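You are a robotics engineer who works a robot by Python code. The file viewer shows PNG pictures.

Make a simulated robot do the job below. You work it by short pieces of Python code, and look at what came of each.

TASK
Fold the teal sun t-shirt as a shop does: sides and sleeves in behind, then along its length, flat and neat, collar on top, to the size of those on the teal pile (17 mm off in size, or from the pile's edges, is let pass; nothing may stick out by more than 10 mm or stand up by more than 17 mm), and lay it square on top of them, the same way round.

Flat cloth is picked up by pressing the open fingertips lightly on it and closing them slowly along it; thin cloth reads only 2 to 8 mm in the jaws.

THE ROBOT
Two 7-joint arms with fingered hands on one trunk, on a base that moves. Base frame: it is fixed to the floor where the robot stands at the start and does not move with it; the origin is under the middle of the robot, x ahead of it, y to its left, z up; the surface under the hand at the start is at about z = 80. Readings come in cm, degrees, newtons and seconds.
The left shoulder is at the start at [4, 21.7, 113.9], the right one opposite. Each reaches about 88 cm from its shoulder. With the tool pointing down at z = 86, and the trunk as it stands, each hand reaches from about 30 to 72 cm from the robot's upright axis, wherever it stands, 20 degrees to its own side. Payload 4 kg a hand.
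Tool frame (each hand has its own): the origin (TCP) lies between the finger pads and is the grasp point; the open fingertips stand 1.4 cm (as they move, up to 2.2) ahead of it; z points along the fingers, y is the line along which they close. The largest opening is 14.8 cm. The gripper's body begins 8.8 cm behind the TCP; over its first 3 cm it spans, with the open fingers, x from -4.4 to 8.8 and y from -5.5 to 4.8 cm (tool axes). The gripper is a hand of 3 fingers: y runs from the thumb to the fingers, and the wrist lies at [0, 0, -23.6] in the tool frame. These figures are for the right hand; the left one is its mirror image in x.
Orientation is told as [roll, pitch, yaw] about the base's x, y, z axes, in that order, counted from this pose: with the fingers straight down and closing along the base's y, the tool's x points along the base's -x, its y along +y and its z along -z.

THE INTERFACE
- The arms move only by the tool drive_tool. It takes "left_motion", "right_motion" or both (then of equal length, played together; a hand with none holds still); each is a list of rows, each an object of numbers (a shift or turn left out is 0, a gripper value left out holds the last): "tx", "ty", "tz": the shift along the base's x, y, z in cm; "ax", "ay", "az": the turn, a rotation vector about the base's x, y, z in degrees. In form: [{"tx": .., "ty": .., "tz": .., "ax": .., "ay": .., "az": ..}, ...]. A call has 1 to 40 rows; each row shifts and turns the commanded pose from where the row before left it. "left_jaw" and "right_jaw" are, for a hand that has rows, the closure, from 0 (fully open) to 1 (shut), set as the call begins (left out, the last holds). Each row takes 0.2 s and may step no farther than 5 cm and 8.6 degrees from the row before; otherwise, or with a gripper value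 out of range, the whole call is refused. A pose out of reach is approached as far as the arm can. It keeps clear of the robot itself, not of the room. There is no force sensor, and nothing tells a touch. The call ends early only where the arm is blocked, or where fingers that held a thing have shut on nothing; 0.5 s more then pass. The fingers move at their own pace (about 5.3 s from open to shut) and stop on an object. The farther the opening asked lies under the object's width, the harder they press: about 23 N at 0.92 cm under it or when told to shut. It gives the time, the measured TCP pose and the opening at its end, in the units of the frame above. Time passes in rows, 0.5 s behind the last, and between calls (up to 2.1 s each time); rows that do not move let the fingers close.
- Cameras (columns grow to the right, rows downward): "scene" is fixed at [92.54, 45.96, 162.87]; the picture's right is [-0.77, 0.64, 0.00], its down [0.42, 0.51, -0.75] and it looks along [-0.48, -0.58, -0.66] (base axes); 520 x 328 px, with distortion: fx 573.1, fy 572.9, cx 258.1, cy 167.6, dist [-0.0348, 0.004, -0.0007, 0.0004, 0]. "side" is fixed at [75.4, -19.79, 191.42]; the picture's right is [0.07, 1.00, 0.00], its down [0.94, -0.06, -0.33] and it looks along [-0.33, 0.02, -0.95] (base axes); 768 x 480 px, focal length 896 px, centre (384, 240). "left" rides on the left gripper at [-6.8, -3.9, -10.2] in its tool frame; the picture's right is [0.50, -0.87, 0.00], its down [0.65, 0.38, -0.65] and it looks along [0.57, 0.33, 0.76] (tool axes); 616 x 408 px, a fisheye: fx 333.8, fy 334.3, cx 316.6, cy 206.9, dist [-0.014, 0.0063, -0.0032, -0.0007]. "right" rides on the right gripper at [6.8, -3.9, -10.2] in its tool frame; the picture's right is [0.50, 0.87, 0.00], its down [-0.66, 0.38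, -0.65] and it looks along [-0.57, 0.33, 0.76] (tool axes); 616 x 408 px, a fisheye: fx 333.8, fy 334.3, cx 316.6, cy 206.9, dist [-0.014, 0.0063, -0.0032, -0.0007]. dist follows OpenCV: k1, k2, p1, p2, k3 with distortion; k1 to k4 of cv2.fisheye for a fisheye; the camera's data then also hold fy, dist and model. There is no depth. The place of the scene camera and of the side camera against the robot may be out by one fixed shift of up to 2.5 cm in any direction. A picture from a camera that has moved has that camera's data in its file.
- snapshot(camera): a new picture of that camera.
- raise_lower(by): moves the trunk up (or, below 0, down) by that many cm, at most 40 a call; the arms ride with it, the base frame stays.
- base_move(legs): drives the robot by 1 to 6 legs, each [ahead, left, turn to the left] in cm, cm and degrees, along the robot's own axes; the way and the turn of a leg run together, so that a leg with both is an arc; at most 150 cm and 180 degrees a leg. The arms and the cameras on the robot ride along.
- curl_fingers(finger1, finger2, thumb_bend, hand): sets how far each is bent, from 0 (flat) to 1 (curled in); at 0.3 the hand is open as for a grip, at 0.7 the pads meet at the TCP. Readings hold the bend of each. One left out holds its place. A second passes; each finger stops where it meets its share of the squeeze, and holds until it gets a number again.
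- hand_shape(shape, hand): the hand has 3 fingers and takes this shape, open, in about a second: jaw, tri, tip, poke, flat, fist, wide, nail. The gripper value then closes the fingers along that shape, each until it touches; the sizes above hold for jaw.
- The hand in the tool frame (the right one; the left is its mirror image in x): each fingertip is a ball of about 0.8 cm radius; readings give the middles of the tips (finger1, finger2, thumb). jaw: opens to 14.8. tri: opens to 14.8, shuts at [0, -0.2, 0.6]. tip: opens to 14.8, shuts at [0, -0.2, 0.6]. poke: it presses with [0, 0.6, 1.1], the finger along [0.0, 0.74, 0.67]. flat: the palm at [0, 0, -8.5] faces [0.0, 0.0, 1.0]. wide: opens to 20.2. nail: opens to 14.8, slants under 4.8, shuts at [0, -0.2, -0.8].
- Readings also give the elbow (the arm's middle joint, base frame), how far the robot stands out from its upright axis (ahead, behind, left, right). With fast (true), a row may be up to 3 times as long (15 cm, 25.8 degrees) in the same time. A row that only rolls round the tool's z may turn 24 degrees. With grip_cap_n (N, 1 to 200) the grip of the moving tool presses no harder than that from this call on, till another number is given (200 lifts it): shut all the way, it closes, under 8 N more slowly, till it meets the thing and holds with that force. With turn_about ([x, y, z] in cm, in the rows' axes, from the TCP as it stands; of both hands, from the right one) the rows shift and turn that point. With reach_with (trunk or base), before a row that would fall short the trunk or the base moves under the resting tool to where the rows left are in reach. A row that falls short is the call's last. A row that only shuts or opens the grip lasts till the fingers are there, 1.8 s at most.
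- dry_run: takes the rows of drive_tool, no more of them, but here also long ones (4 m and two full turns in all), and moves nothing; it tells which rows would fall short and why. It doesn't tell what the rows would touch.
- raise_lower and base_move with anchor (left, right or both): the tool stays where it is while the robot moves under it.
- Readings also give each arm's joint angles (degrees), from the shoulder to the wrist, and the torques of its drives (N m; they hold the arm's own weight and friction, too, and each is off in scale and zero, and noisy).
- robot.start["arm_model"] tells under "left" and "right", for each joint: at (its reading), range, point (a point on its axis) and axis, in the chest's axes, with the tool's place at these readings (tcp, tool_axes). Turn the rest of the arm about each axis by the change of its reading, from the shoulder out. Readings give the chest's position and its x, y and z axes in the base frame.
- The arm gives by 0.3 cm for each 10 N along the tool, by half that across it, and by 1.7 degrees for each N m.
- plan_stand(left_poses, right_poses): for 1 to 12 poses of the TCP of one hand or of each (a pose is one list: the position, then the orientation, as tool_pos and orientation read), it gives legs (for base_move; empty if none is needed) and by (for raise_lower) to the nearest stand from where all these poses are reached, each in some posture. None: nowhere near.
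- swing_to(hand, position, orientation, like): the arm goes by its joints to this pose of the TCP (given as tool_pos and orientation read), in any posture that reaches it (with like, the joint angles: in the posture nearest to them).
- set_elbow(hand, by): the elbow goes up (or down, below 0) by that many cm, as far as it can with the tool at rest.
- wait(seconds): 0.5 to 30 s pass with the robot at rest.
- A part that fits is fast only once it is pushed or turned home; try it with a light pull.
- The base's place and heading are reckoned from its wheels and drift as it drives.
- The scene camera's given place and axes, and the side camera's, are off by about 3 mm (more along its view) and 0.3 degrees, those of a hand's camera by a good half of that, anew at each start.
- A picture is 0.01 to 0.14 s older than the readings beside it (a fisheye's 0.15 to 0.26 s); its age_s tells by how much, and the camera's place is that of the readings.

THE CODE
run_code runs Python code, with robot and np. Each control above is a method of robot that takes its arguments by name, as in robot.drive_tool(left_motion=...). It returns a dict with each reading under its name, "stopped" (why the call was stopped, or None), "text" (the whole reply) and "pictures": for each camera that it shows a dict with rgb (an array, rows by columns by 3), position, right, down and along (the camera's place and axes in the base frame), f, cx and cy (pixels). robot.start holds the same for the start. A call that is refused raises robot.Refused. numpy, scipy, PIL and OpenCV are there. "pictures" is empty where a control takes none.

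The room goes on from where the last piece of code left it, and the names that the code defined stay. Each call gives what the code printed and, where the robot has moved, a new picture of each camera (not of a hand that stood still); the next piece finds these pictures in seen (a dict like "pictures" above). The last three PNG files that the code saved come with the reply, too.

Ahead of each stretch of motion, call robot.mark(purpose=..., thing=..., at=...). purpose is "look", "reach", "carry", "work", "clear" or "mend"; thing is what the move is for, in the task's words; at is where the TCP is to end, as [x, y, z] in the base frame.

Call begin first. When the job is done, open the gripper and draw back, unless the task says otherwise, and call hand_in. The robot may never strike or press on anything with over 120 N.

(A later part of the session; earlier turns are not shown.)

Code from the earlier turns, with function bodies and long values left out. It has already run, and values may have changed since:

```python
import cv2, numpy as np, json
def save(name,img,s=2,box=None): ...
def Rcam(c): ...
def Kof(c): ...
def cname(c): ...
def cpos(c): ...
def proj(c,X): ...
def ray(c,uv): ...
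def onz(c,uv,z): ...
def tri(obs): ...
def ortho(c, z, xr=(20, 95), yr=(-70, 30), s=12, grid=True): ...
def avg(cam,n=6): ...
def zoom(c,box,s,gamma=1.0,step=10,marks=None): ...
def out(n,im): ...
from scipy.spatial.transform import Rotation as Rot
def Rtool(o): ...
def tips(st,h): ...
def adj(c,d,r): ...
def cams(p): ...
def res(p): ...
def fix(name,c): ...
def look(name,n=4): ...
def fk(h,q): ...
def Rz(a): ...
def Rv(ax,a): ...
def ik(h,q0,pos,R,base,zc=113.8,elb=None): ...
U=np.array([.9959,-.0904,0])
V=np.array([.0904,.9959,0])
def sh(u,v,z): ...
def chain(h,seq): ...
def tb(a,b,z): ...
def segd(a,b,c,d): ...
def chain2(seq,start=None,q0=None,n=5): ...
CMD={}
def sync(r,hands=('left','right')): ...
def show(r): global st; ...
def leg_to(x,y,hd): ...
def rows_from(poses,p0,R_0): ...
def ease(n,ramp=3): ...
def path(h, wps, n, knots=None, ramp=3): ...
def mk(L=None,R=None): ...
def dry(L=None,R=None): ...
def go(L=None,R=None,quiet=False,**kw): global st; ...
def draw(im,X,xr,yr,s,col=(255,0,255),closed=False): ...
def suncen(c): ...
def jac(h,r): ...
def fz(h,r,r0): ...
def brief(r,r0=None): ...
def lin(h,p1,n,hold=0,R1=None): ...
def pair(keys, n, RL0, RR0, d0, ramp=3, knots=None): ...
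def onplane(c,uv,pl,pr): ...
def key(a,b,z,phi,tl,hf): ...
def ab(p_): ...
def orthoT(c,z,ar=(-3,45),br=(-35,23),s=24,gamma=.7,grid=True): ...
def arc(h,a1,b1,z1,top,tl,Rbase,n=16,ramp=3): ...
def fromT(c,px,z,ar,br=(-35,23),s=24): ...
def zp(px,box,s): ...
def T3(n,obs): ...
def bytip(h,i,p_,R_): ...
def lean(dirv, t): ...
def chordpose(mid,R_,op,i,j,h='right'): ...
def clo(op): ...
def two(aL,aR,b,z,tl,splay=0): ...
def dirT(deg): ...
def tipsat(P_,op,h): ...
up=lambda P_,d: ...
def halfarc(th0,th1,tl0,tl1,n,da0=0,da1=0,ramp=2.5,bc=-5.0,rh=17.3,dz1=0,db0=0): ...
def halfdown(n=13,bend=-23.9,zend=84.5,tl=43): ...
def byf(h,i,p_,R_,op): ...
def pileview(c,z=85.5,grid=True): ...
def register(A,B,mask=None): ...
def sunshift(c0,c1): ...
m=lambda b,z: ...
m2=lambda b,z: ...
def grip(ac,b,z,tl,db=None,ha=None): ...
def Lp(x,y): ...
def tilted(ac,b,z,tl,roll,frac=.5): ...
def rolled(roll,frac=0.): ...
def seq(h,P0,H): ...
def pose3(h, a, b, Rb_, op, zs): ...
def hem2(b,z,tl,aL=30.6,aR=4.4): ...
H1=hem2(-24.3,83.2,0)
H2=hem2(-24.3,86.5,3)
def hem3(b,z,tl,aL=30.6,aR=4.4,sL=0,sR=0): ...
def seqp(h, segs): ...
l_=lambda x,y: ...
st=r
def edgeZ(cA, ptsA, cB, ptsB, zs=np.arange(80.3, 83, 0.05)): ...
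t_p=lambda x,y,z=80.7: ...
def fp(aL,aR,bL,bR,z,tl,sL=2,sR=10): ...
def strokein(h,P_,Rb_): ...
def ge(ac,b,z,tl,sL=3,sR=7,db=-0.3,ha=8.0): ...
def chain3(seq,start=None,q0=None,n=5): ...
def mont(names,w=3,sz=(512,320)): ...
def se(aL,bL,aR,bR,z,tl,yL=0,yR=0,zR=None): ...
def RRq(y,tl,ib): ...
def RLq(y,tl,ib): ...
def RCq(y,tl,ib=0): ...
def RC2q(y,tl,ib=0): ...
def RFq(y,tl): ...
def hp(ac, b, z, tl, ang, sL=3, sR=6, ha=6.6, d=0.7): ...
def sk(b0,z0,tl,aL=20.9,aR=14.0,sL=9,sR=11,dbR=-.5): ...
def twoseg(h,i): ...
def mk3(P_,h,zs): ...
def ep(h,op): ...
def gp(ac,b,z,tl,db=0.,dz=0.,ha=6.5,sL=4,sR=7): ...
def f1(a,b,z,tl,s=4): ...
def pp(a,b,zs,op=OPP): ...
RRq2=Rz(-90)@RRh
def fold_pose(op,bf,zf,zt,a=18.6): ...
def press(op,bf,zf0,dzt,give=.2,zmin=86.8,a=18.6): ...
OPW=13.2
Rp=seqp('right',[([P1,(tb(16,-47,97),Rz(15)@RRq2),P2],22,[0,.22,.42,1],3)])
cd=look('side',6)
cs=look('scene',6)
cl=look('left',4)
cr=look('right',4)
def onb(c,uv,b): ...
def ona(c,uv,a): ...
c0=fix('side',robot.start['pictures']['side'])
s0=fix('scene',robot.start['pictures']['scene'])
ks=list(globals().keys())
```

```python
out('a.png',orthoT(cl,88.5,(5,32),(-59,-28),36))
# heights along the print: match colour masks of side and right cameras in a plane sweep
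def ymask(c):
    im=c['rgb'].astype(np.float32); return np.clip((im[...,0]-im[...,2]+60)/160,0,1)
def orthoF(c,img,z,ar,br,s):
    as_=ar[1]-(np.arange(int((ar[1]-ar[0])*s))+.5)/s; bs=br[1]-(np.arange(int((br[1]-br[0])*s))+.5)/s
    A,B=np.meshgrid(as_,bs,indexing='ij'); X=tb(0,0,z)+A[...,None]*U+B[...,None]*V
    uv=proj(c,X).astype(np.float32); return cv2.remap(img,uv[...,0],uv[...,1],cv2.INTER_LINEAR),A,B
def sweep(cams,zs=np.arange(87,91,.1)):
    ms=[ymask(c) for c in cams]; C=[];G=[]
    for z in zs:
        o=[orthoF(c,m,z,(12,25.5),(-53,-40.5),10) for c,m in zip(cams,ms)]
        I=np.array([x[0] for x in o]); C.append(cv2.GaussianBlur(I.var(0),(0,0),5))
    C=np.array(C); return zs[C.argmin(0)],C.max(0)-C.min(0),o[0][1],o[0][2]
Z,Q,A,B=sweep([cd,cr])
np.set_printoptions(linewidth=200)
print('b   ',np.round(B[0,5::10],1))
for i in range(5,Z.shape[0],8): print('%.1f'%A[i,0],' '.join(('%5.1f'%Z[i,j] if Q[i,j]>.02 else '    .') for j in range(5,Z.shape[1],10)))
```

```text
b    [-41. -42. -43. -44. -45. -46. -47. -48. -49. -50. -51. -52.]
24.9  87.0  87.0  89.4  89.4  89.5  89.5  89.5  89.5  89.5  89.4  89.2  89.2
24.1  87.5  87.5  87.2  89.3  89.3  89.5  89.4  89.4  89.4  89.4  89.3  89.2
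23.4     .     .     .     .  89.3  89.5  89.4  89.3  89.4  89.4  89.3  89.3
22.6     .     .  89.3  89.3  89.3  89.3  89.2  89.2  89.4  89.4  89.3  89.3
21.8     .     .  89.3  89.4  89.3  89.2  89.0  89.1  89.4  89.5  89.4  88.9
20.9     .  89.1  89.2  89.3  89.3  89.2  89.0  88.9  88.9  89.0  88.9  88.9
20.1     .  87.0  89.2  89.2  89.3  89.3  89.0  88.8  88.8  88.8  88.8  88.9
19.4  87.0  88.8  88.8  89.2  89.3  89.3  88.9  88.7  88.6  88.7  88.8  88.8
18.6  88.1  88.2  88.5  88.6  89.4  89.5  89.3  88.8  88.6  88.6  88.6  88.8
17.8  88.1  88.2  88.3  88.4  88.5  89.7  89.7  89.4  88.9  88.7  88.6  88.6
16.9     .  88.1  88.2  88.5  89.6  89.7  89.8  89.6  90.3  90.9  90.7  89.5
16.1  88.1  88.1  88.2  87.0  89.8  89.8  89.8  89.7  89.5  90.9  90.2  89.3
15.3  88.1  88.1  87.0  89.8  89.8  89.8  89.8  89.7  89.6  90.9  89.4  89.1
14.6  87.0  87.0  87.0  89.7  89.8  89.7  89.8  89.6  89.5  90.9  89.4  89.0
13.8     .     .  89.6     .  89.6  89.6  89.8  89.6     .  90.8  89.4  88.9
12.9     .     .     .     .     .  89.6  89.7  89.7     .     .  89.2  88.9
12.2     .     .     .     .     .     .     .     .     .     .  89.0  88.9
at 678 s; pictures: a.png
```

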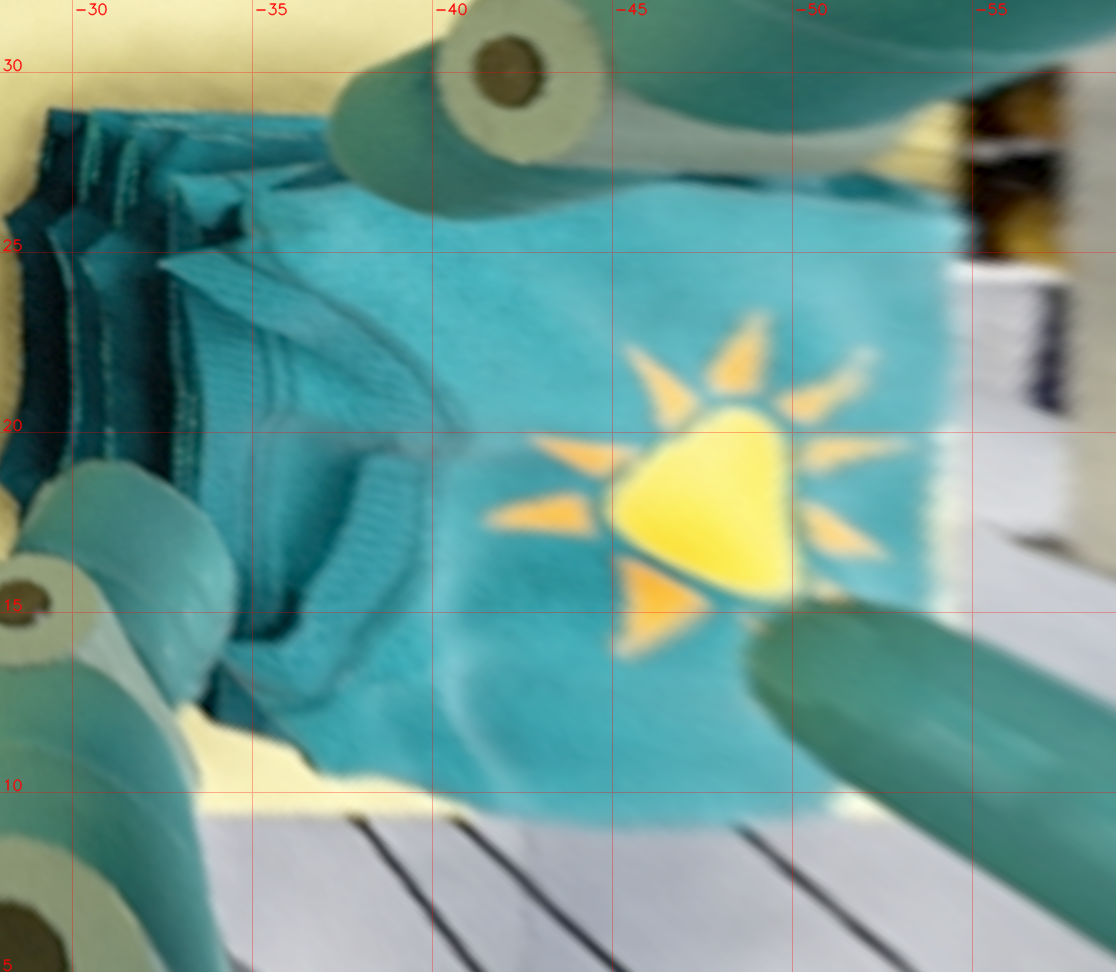

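```python
def tri_pose(op,bc,zf,zt,a=18.55): return pose3('right',a,bc,RRq2,op,[zf,zf,zt])
BC=-43.9
H1=tri_pose(14.2,BC,93.5,92.6); H2=tri_pose(14.2,BC,89.3,88.35)
print(tipsat(H2,14.2,'right'))
Rp=seqp('right',[([(tb(15,-43,97.5),Rz(15)@RRq2),H1,H2],24,[0,.5,.72,1],4)])
dry(R=Rp)
robot.mark(purpose='reach',thing='teal sun t-shirt',at=list(map(float,H2[0])))
r=go(R=Rp,right_jaw=clo(14.2))
print([ab(p) for p in tips(st,'right')])
cd_b,cr_b,cl_b=cd,cr,cl
cl=look('left',4); cr=look('right',4); cd=look('side',4)
out('a.png',zoom(cl,(200,45,430,245),5,.7)); out('b.png',zoom(cr,(0,0,616,408),2,.7,50))
```

```text
Traceback (most recent call last):
  File "code251", line 3, in <module>
    H1=tri_pose(14.2,BC,93.5,92.6); H2=tri_pose(14.2,BC,89.3,88.35)
  File "code251", line 1, in tri_pose
    def tri_pose(op,bc,zf,zt,a=18.55): return pose3('right',a,bc,RRq2,op,[zf,zf,zt])
                                              ~~~~~^^^^^^^^^^^^^^^^^^^^^^^^^^^^^^^^^
  File "code69", line 8, in pose3
    c=tb(a,b,0)-R_@np.array([0,0,.6]); return (np.array([c[0],c[1],x[2]]),R_)
      ~~^^^^^^^
  File "code7", line 33, in tb
    def tb(a,b,z): return np.array([29.35,0,0])+a*U+b*V+z*Z   # table frame: a from near edge, b along it
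                          ~~~~~~~~~~~~~~~~~~~~~~~~~~~~~^~~~
ValueError: operands could not be broadcast together with shapes (3,) (135,125)
at 678 s; pictures: none, as the robot has not moved
```

```python
Z=np.array([0,0,1.])
import types
used=set()
for k,v_ in list(globals().items()):
    if isinstance(v_,types.FunctionType) and v_.__code__.co_filename.startswith('code'):
        names=set(v_.__code__.co_names)
        for c__ in v_.__code__.co_consts:
            if isinstance(c__,types.CodeType): names|=set(c__.co_names)
        hit=names&{'A','B','Q','S','Rr','P1','P2','Rp','H1','H2','BC','ks','c0','s0','i','k','f','r','s_','r_','uv','v_'}
        if hit: print(k,hit)
print(tb(18,-44,90),ab(tb(18,-44,90)),U,V)
```

```text
ik {'r_'}
chain2 {'r_'}
chordpose {'r_'}
tipsat {'r_'}
byf {'r_'}
twoseg {'s0'}
[ 43.3  -45.45  90.  ] [ 18. -44.  90.] [ 1.   -0.09  0.  ] [0.09 1.   0.  ]
at 678 s; pictures: none, as the robot has not moved
```

```python
H1=tri_pose(14.2,BC,93.5,92.6); H2=tri_pose(14.2,BC,89.3,88.35)
print(tipsat(H2,14.2,'right'))
Rp=seqp('right',[([(tb(15,-43,97.5),Rz(15)@RRq2),H1,H2],24,[0,.5,.72,1],4)])
t_=robot.dry_run(**mk(None,Rp))['text']; print(t_[:400])
assert t_.startswith('every')
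robot.mark(purpose='reach',thing='teal sun t-shirt',at=list(map(float,H2[0])))
r=go(R=Rp,right_jaw=clo(14.2))
print([ab(p) for p in tips(st,'right')])
cd_b,cr_b,cl_b=cd,cr,cl
cl=look('left',4); cr=look('right',4); cd=look('side',4)
out('a.png',zoom(cl,(200,45,430,245),5,.7)); out('b.png',zoom(cr,(0,0,616,408),2,.7,50))
```

```text
[[ 25.39 -47.84  89.3 ]
 [ 11.71 -47.84  89.3 ]
 [ 18.55 -36.02  88.35]]
every row is in reach
right fingertips at the last pose, as now bent (base frame): [[49.9, -49.5, 89.3], [37.1, -48.3, 89.3], [44.5, -37.9, 88.4]]
t 683.4 stopped None base [-4.01, -30.22, -15.1] chest z 114.33
  left [53.93, -27.13, 101.0] [3.7, 20.1, 84.9] cmd [ 53.98 -27.34 101.  ] open 5.03 bend [0.56, 0.56, 0.57]
    q [100.7, 41.2, -90.9, 86.3, -98.3, 98.6, 24.4] tq [10.68, -1.77, 11.11, -1.25, 0.44, 0.02, -0.19] elb [39.4, 3.3, 119.9]
    tips [[-3.0, 1.74, 0.54], [2.91, 1.67, 0.49], [-0.03, -3.29, 0.58]] z [ 99.57 101.64 100.25]
  right [43.9, -45.15, 89.68] [4.7, 0.1, 174.8] cmd [ 43.86 -45.35  89.58] open 14.01 bend [0.32, 0.31, 0.32]
    q [110.3, 6.9, -122.3, 91.0, -92.3, 77.8, -48.0] tq [16.35, 1.39, 5.47, -1.49, 0.03, -0.01, -0.17] elb [27.7, -62.8, 125.6]
    tips [[6.78, 3.91, 0.55], [-6.96, 3.97, 0.5], [0.01, -7.9, 0.61]] z [89.46 89.49 88.42]
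[array([ 25.35, -47.59,  89.46]), array([ 11.61, -47.65,  89.49]), array([ 18.59, -35.83,  88.42])]
at 683 s; pictures: scene, right, side, a.png, b.png
```

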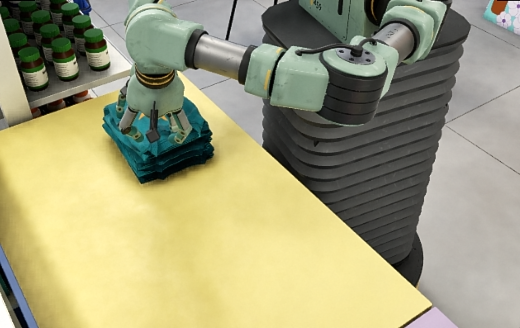

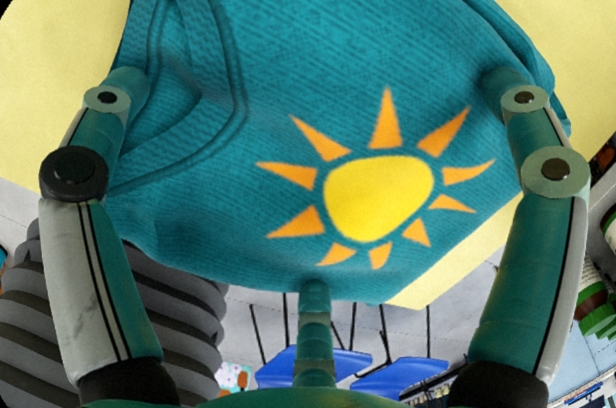

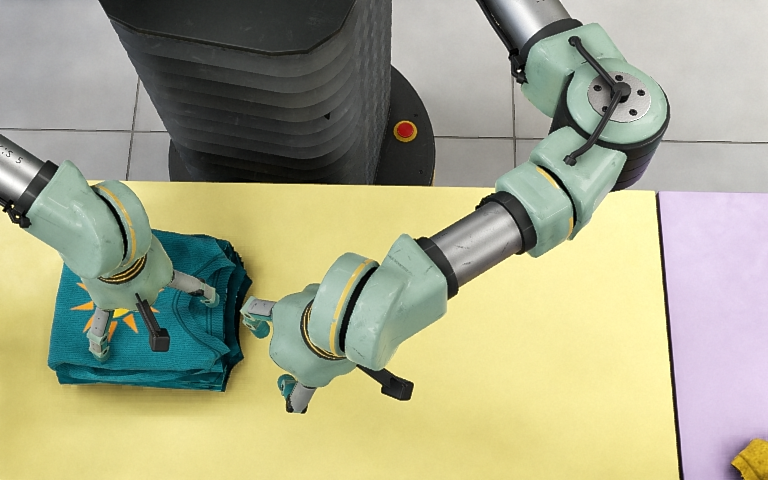

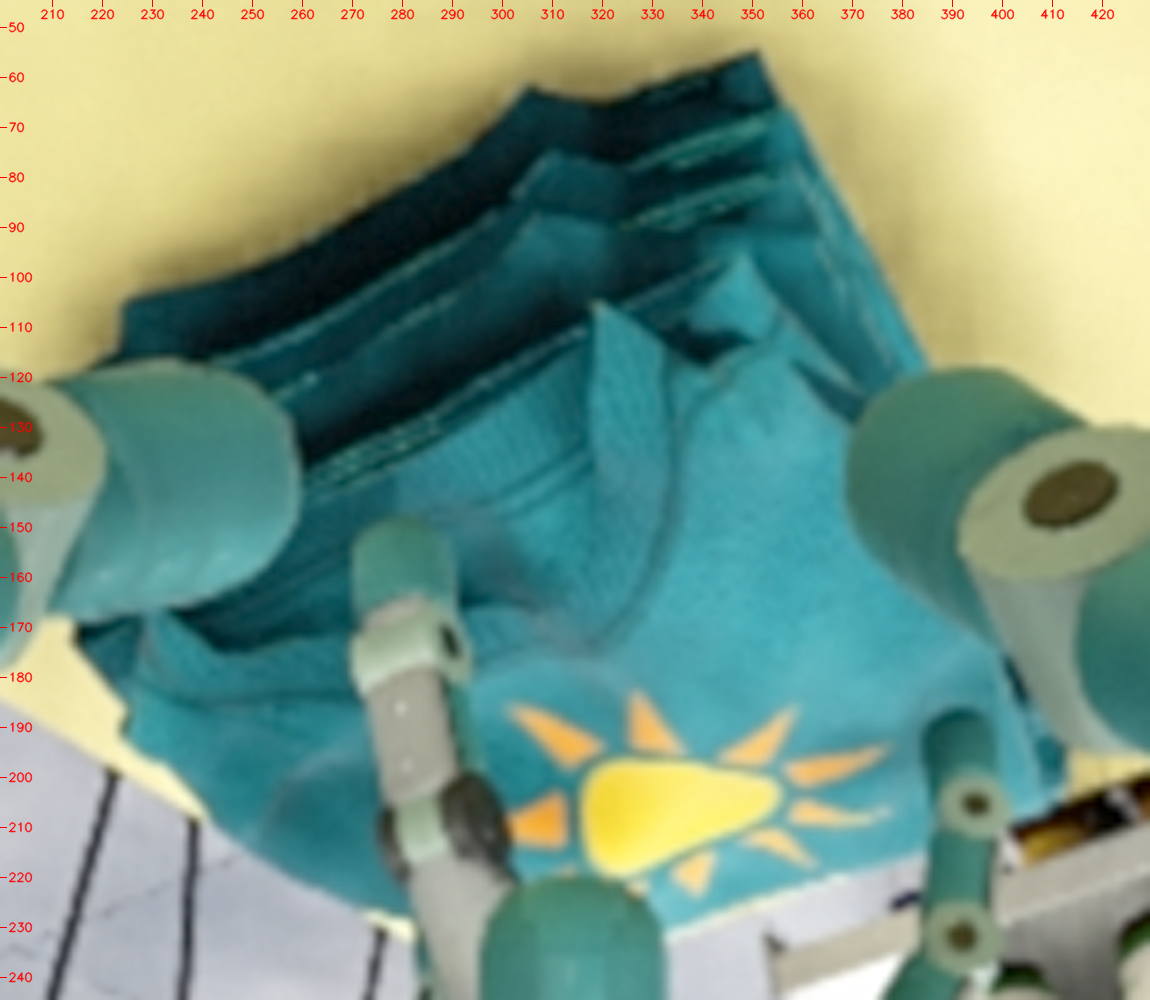

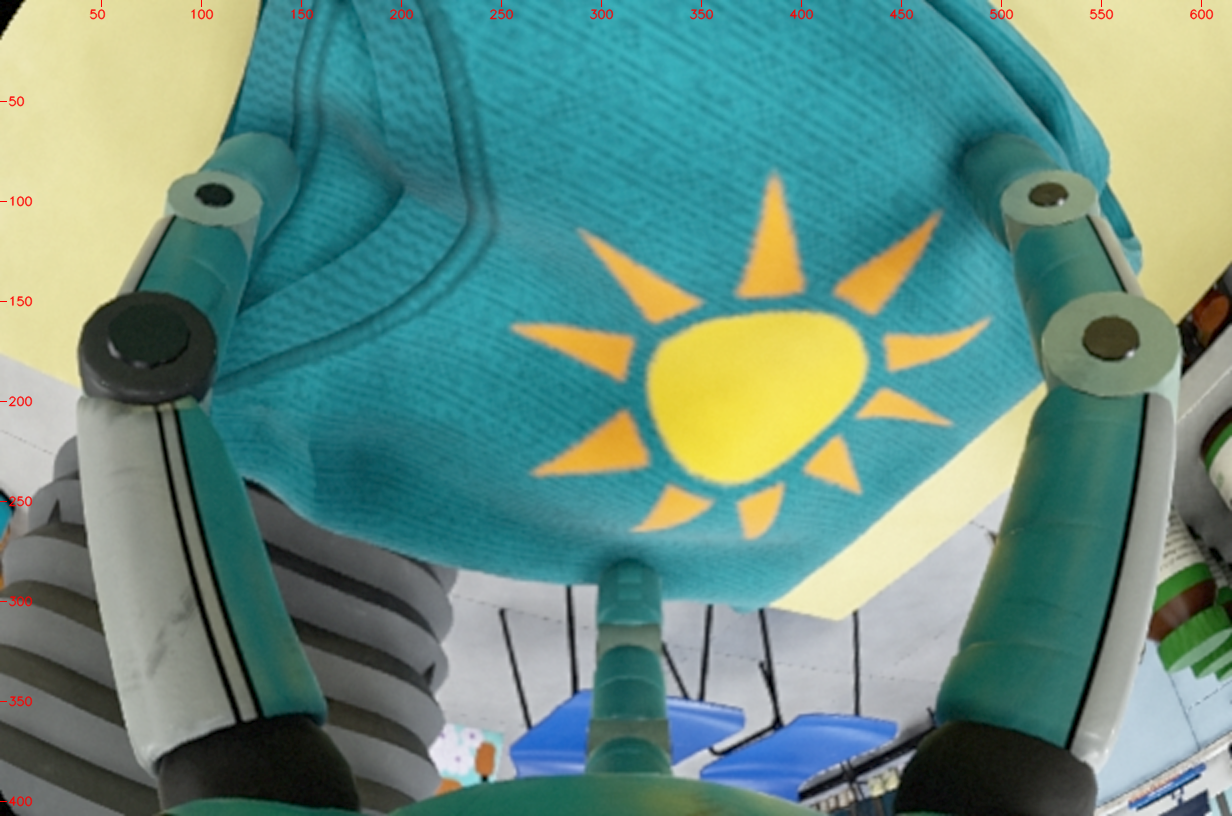

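```python
H3=tri_pose(14.8,BC+0.95,88.95,88.2)
Rp=path('right',[H3],7,None,2)
robot.mark(purpose='work',thing='teal sun t-shirt',at=list(map(float,H3[0])))
r=go(R=Rp,right_jaw=0.0)
print([ab(p) for p in tips(st,'right')])
cl=look('left',4); cr=look('right',4); cd=look('side',6)
out('a.png',zoom(cl,(200,45,430,245),5,.7)); out('b.png',orthoT(cd,88.5,(5,32),(-59,-28),36))
```

```text
t 684.9 stopped None base [-4.01, -30.22, -15.1] chest z 114.33
  left [53.94, -27.12, 101.0] [3.7, 20.1, 84.9] cmd [ 53.98 -27.34 101.  ] open 5.03 bend [0.56, 0.56, 0.57]
    q [100.7, 41.2, -90.9, 86.3, -98.3, 98.6, 24.4] tq [10.65, -1.71, 11.16, -1.14, 0.43, -0.03, -0.17] elb [39.4, 3.3, 119.9]
    tips [[-3.0, 1.74, 0.54], [2.91, 1.67, 0.49], [-0.03, -3.29, 0.58]] z [ 99.57 101.64 100.25]
  right [44.03, -44.29, 89.38] [3.8, 0.1, 174.8] cmd [ 43.94 -44.41  89.3 ] open 14.69 bend [0.3, 0.3, 0.3]
    q [109.6, 6.4, -121.7, 90.5, -92.2, 77.2, -47.6] tq [16.6, 1.03, 5.48, -1.24, 0.05, -0.1, -0.17] elb [27.9, -62.5, 125.2]
    tips [[7.13, 4.15, 0.64], [-7.07, 4.1, 0.5], [-0.04, -8.23, 0.53]] z [89.03 89.14 88.31]
[array([ 25.75, -46.97,  89.03]), array([ 11.55, -46.9 ,  89.14]), array([ 18.59, -34.6 ,  88.31])]
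at 685 s; pictures: scene, right, side, a.png, b.png
```

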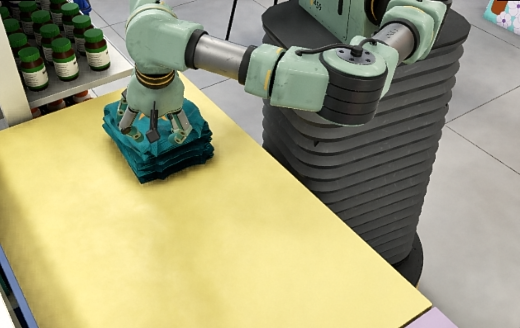

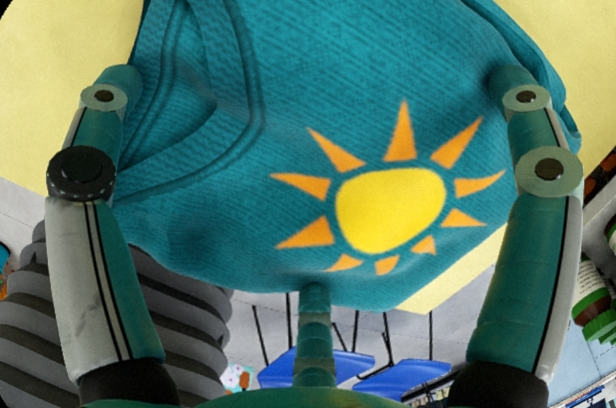

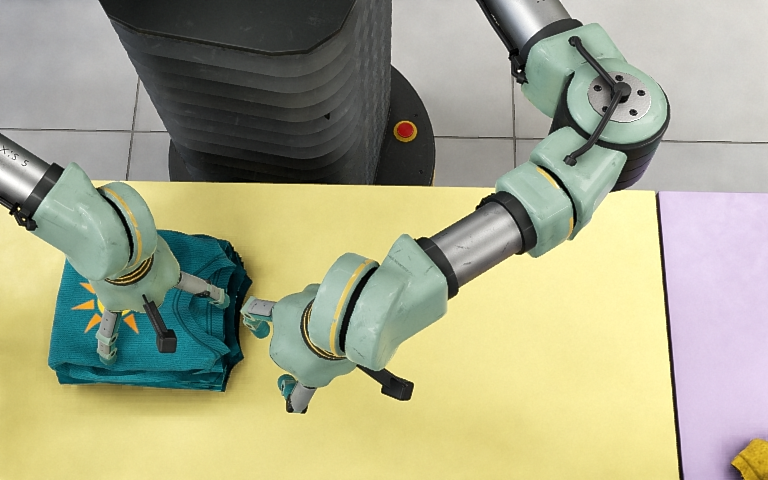

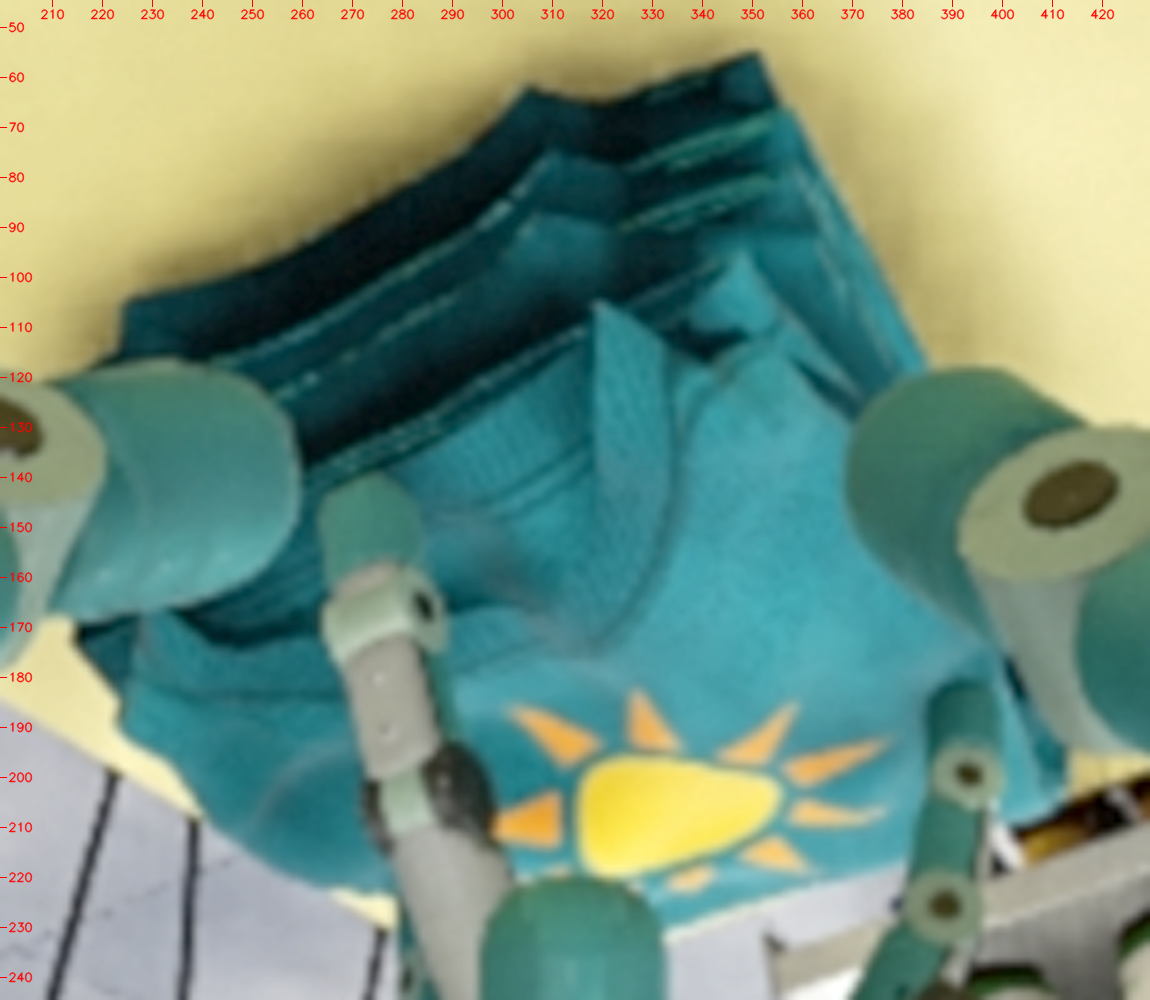

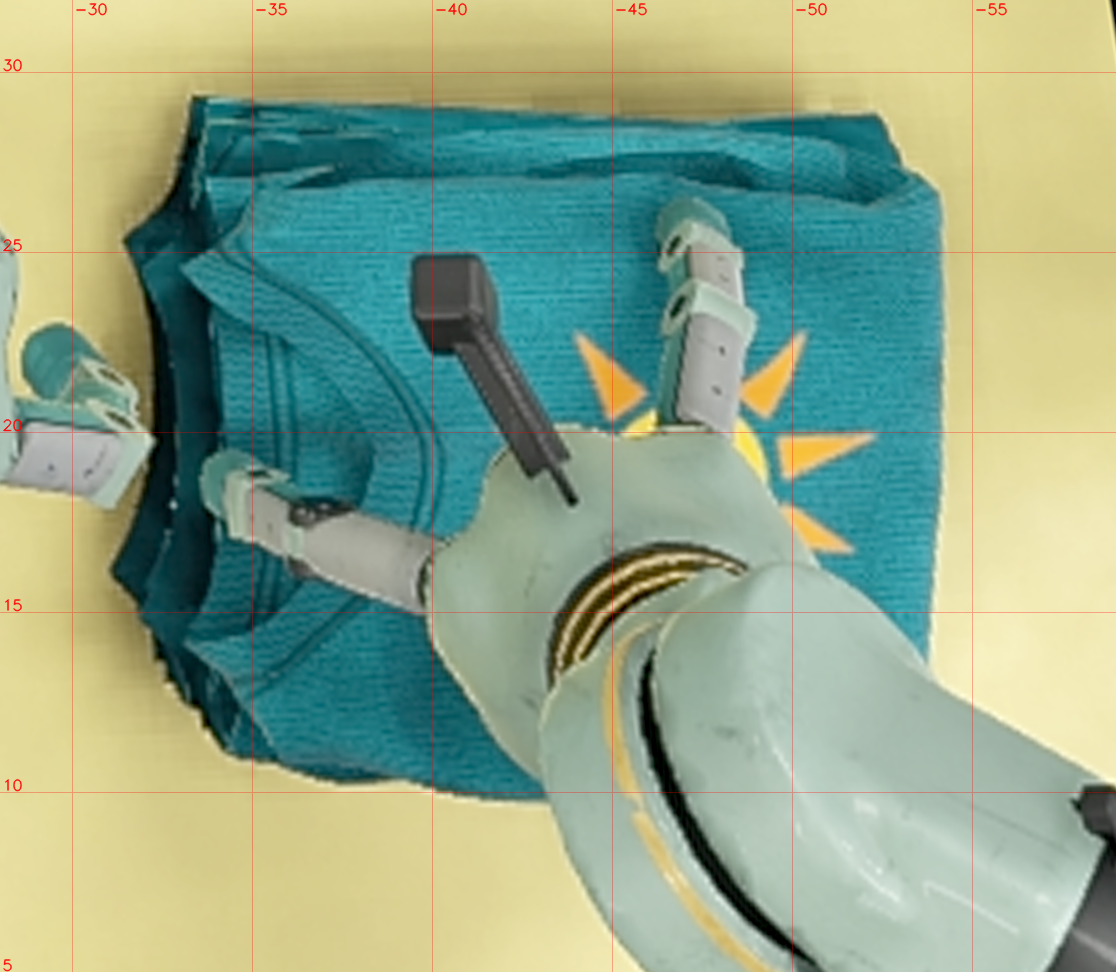

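```python
H4=tri_pose(14.8,BC+0.95,87.9,87.7)
Rp=path('right',[H4],5,None,2)
robot.mark(purpose='work',thing='teal sun t-shirt',at=list(map(float,H4[0])))
r=go(R=Rp)
print([ab(p) for p in tips(st,'right')])
cl=look('left',4); cr=look('right',4); cd=look('side',6)
out('a.png',zoom(cl,(200,45,430,245),5,.7)); out('b.png',orthoT(cd,88.5,(5,32),(-59,-28),36))
```

```text
t 686.2 stopped None base [-4.01, -30.22, -15.1] chest z 114.33
  left [53.92, -27.13, 101.01] [3.7, 20.1, 84.9] cmd [ 53.98 -27.34 101.  ] open 5.03 bend [0.56, 0.56, 0.57]
    q [100.7, 41.2, -90.9, 86.3, -98.3, 98.6, 24.4] tq [10.67, -1.4, 11.06, -1.12, 0.44, -0.01, -0.19] elb [39.4, 3.3, 119.9]
    tips [[-3.0, 1.74, 0.54], [2.91, 1.67, 0.49], [-0.03, -3.29, 0.58]] z [ 99.58 101.65 100.26]
  right [43.98, -44.18, 88.61] [1.2, 0.1, 174.9] cmd [ 43.94 -44.44  88.43] open 14.74 bend [0.3, 0.29, 0.3]
    q [108.2, 8.0, -120.9, 91.3, -92.4, 75.0, -47.0] tq [15.61, 1.35, 5.23, -0.92, 0.25, -0.11, -0.26] elb [27.8, -63.6, 124.3]
    tips [[6.99, 4.14, 0.64], [-7.1, 4.16, 0.66], [-0.04, -8.23, 0.53]] z [88.07 88.02 87.91]
[array([ 25.56, -46.82,  88.07]), array([ 11.47, -46.86,  88.02]), array([ 18.51, -34.46,  87.91])]
at 686 s; pictures: scene, right, side, a.png, b.png
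```

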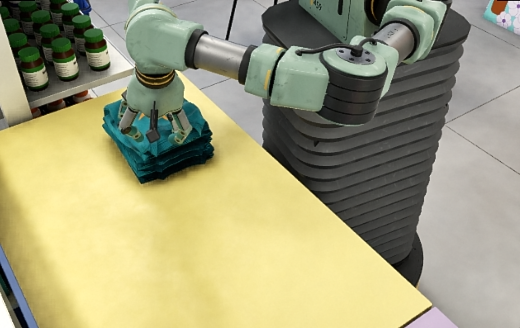

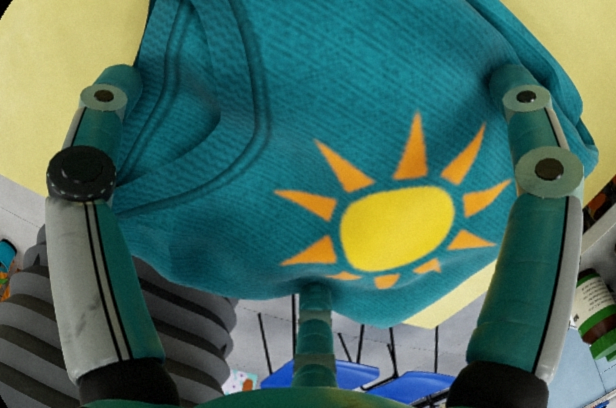

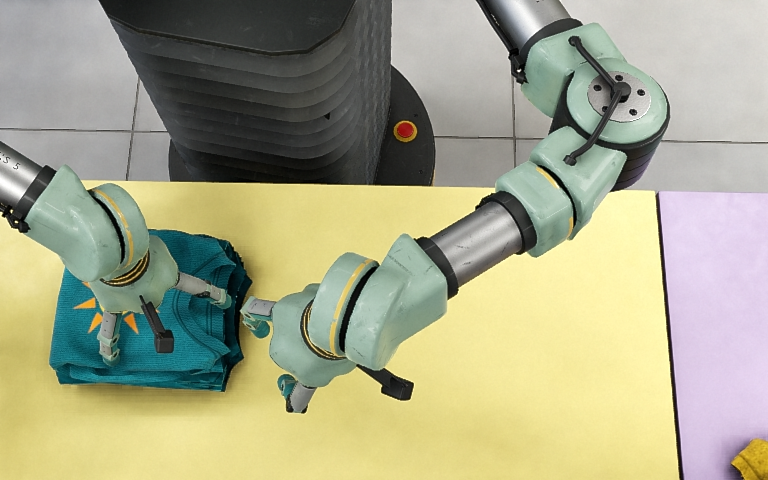

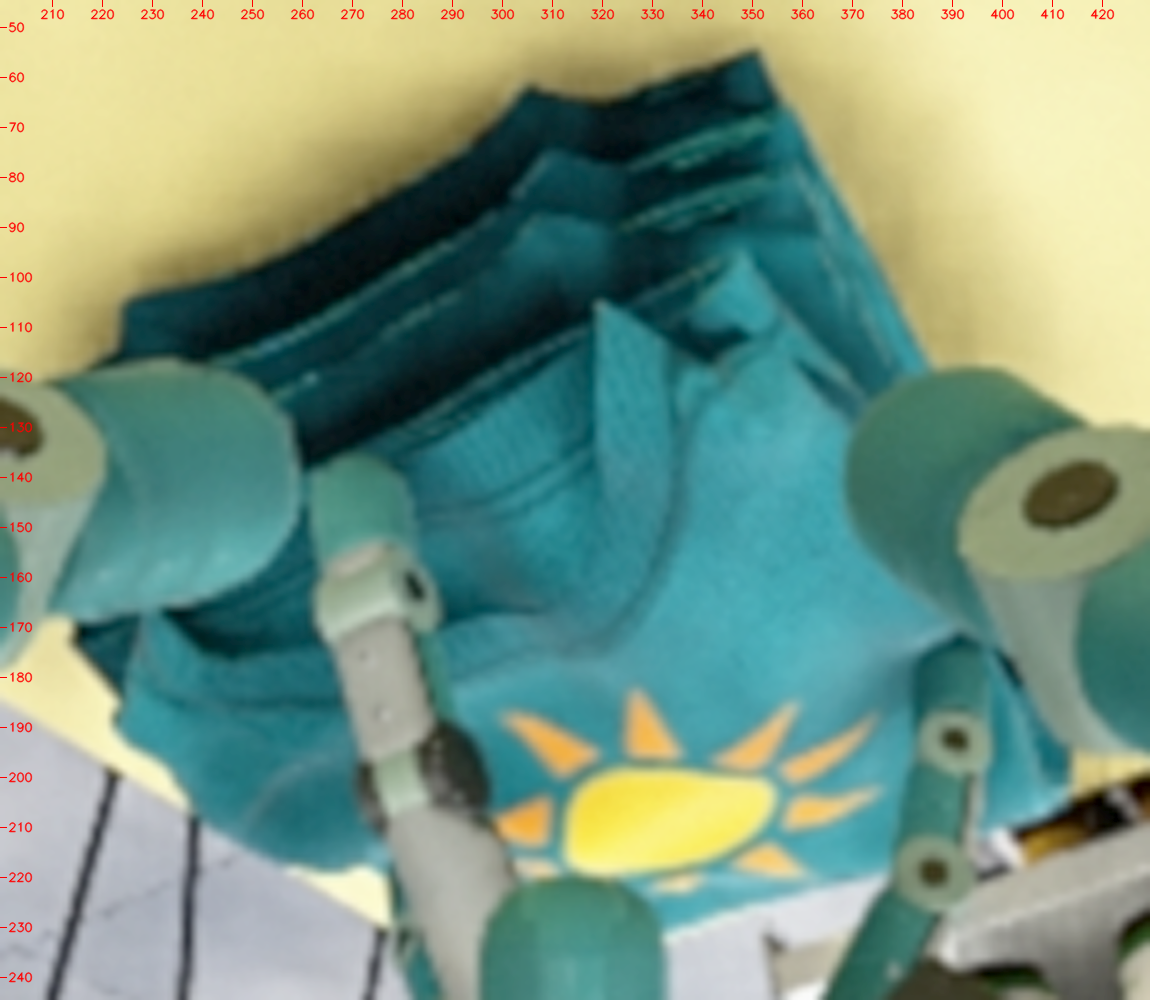

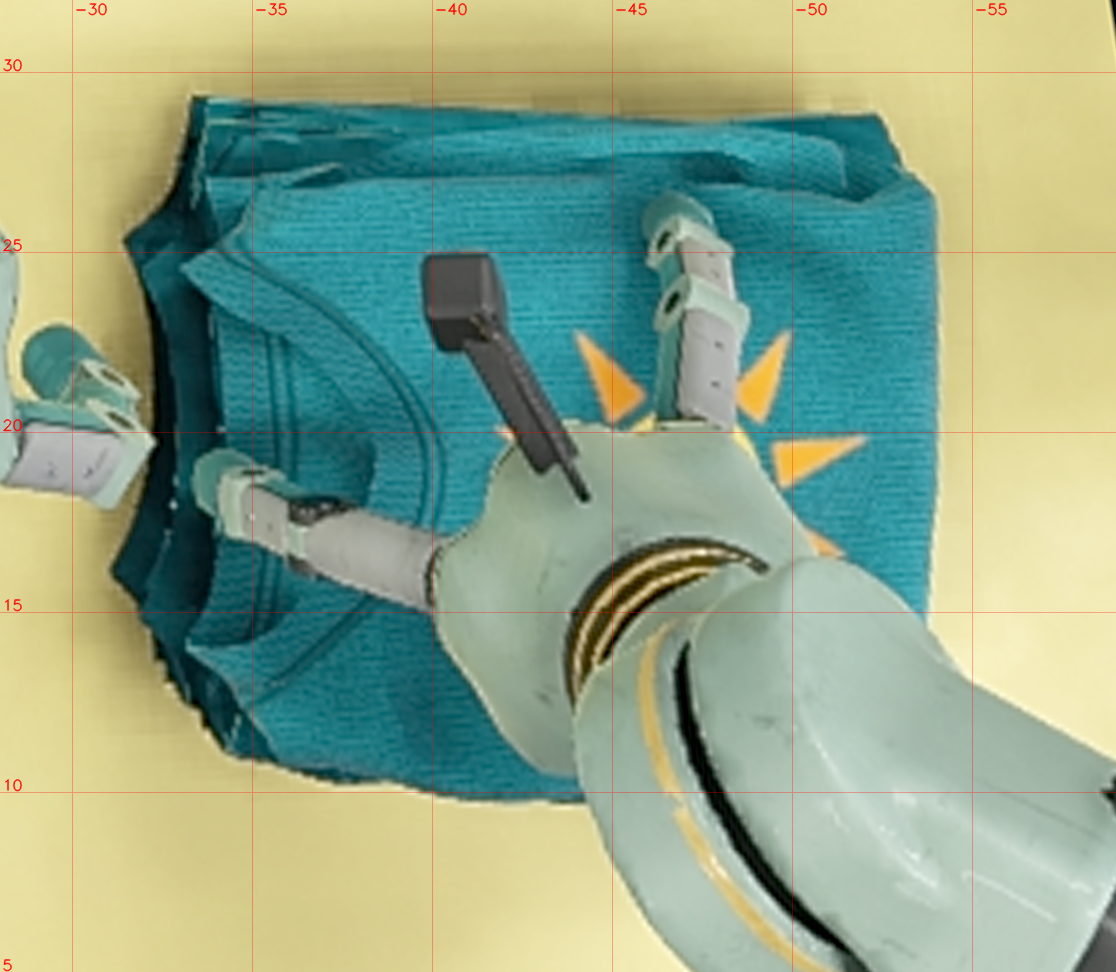

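```python
H5=tri_pose(14.8,BC+1.85,88.0,87.6)
Rp=path('right',[H5],6,None,2)
robot.mark(purpose='work',thing='teal sun t-shirt',at=list(map(float,H5[0])))
r=go(R=Rp)
print([ab(p) for p in tips(st,'right')])
cl=look('left',4); cr=look('right',4); cd=look('side',6)
out('a.png',zoom(cl,(200,45,430,245),5,.7)); out('b.png',orthoT(cd,88.5,(5,32),(-59,-28),36))
```

```text
t 688.0 stopped None base [-4.01, -30.22, -15.1] chest z 114.33
  left [53.93, -27.13, 101.01] [3.7, 20.1, 84.9] cmd [ 53.98 -27.34 101.  ] open 5.03 bend [0.56, 0.56, 0.57]
    q [100.7, 41.2, -90.9, 86.3, -98.3, 98.6, 24.4] tq [10.42, -1.37, 11.18, -0.99, 0.45, -0.02, -0.18] elb [39.4, 3.3, 119.9]
    tips [[-3.0, 1.74, 0.54], [2.91, 1.67, 0.49], [-0.03, -3.29, 0.58]] z [ 99.58 101.65 100.26]
  right [44.06, -43.34, 88.6] [1.9, -0.2, 174.9] cmd [ 44.02 -43.54  88.47] open 14.77 bend [0.3, 0.3, 0.3]
    q [108.1, 6.3, -120.9, 90.0, -92.1, 76.0, -47.2] tq [16.91, 0.73, 5.36, -1.12, 0.13, -0.14, -0.26] elb [28.2, -62.6, 124.3]
    tips [[6.99, 4.14, 0.64], [-7.13, 4.04, 0.55], [-0.04, -8.23, 0.53]] z [88.07 88.21 87.8 ]
[array([ 25.56, -45.98,  88.07]), array([ 11.44, -45.9 ,  88.21]), array([ 18.51, -33.62,  87.8 ])]
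at 688 s; pictures: scene, right, side, a.png, b.png
```

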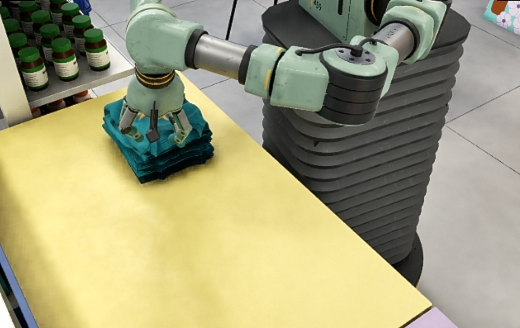

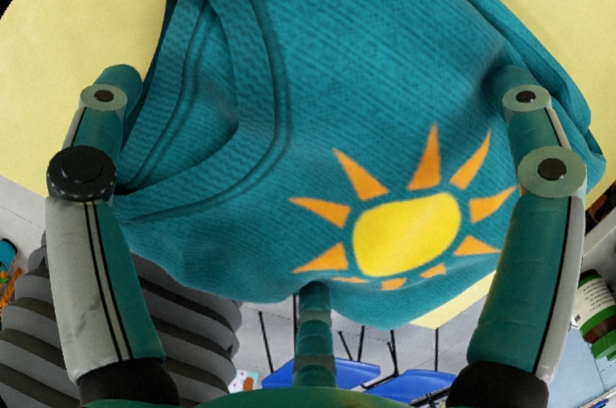

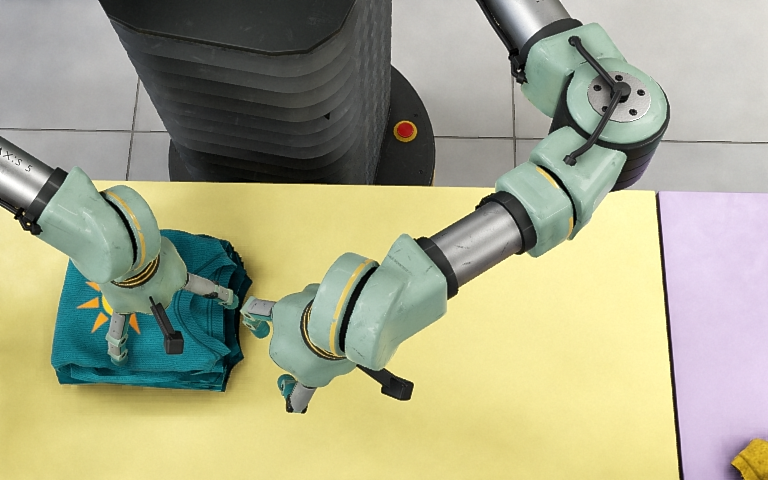

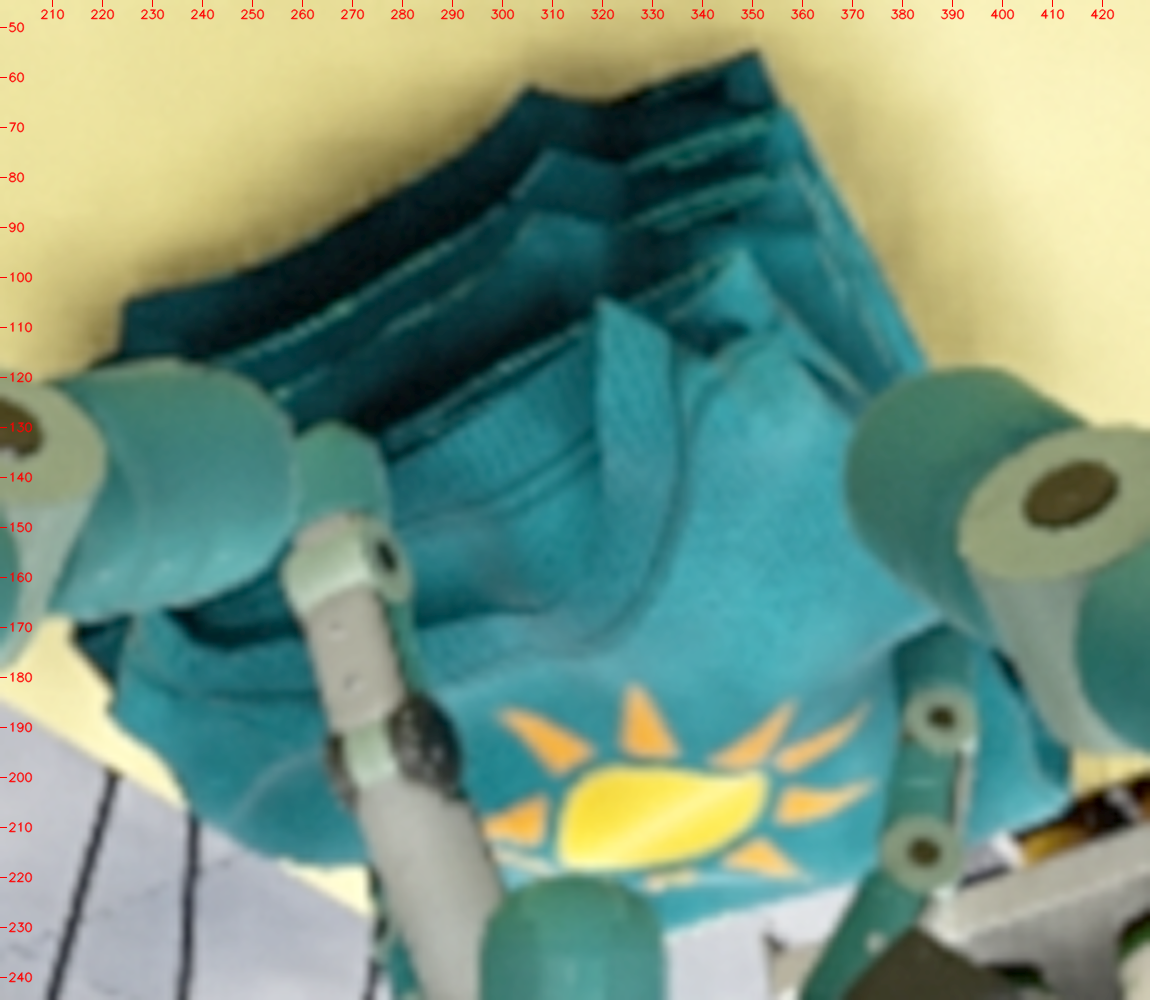

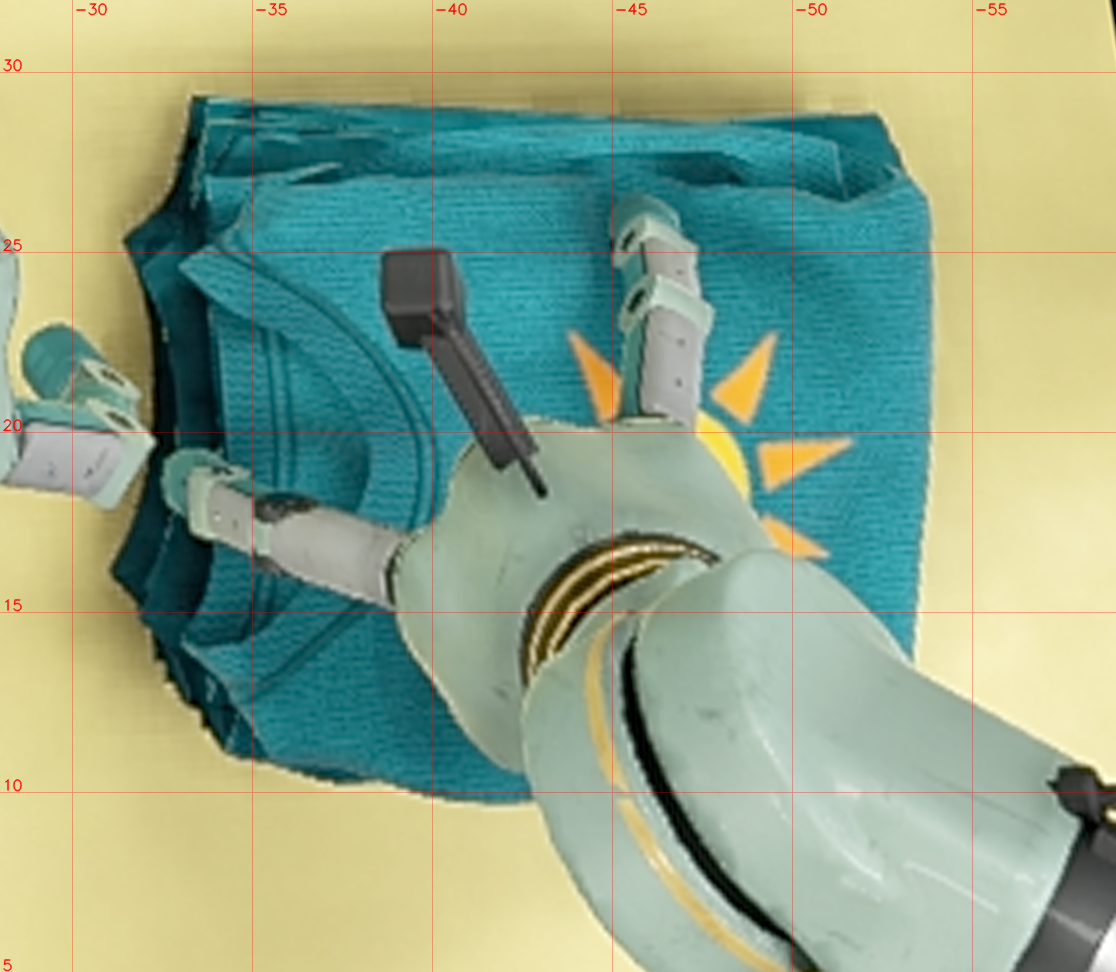

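```python
OPS2=12.9; rr_=(OPS2+1.6)/2
def sh_pose(bf,z,a=18.75): return pose3('right',a,bf+rr_/2,RRq2,OPS2,[z,z,z])
K0=tri_pose(14.8,BC+1.85,91.0,90.8); K1=sh_pose(-40.5,92.6); K2=sh_pose(-36.4,91.2); K3=sh_pose(-36.3,88.0)
Rp=path('right',[K0,K1,K2,K3],26,[0,.2,.48,.7,1],3)
Rl=CMD['left'][1]
for sg in (1,-1):
    Rt=Rot.from_rotvec(np.radians(30*sg)*U).as_matrix()@Rl
    print(sg,Rt[:,2]@V,Rt[2,2])
Rt=Rot.from_rotvec(np.radians(-30)*U).as_matrix()@Rl
LV=(tb(24,-13,90),Rt)
Lp=path('left',[(tb(26,-17,98),Rot.from_rotvec(np.radians(-14)*U).as_matrix()@Rl),LV],16,[0,.5,1],3); Lp+=[Lp[-1]]*10
print(ab(LV[0]+Rt@np.array([-6.8,-3.9,-10.2])), tipsat(LV,14.8,'left'))
dry(Lp,Rp)
for i in range(0,26,2): print(i,ab(Lp[i][0]),ab(Rp[i][0]),ab(Rp[i][0]+Rp[i][1]@np.array([6.8,-3.9,-10.2])))
```

```text
1 0.1732213872511636 -0.9824093110326308
-1 -0.7641723312808376 -0.6412240180567923
[28.6  -1.04 91.16] [[ 19.87  -8.67  84.36]
 [ 19.87 -17.8   95.24]
 [ 32.14 -13.9   89.25]]
every row is in reach
left fingertips at the last pose, as now bent (base frame): [[50.5, -13.3, 87.5], [50.1, -16.9, 92.0], [55.2, -15.8, 89.5]]
right fingertips at the last pose, as now bent (base frame): [[51.8, -38.8, 88.1], [37.6, -37.5, 88.1], [45.8, -25.9, 88.0]]
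0 [ 26.97 -24.65 100.98] [ 18.55 -42.03  88.66] [ 25.35 -37.81  98.73]
2 [ 26.76 -22.57 100.66] [ 18.55 -42.04  89.81] [ 25.35 -37.87  99.9 ]
4 [ 26.45 -20.01  99.81] [ 18.55 -42.04  91.09] [ 25.35 -37.94 101.21]
6 [ 26.15 -17.88  98.64] [ 18.56 -41.81  91.92] [ 25.36 -37.77 102.06]
8 [ 25.82 -16.21  97.25] [ 18.63 -40.35  92.6 ] [ 25.43 -36.37 102.76]
10 [ 25.3  -14.79  95.19] [ 18.71 -38.3   93.07] [ 25.51 -34.37 103.26]
12 [ 24.63 -13.66  92.56] [ 18.75 -36.47  93.18] [ 25.56 -32.58 103.38]
14 [ 24.09 -13.07  90.36] [ 18.76 -34.44  92.75] [ 25.56 -30.54 102.95]
16 [ 24. -13.  90.] [ 18.75 -32.92  92.04] [ 25.55 -29.03 102.24]
18 [ 24. -13.  90.] [ 18.75 -32.74  91.32] [ 25.55 -28.84 101.52]
20 [ 24. -13.  90.] [ 18.75 -32.7   90.48] [ 25.55 -28.8  100.68]
22 [ 24. -13.  90.] [ 18.75 -32.68  89.52] [ 25.55 -28.78  99.72]
24 [ 24. -13.  90.] [ 18.75 -32.67  88.73] [ 25.55 -28.78  98.93]
at 688 s; pictures: scene, side
```

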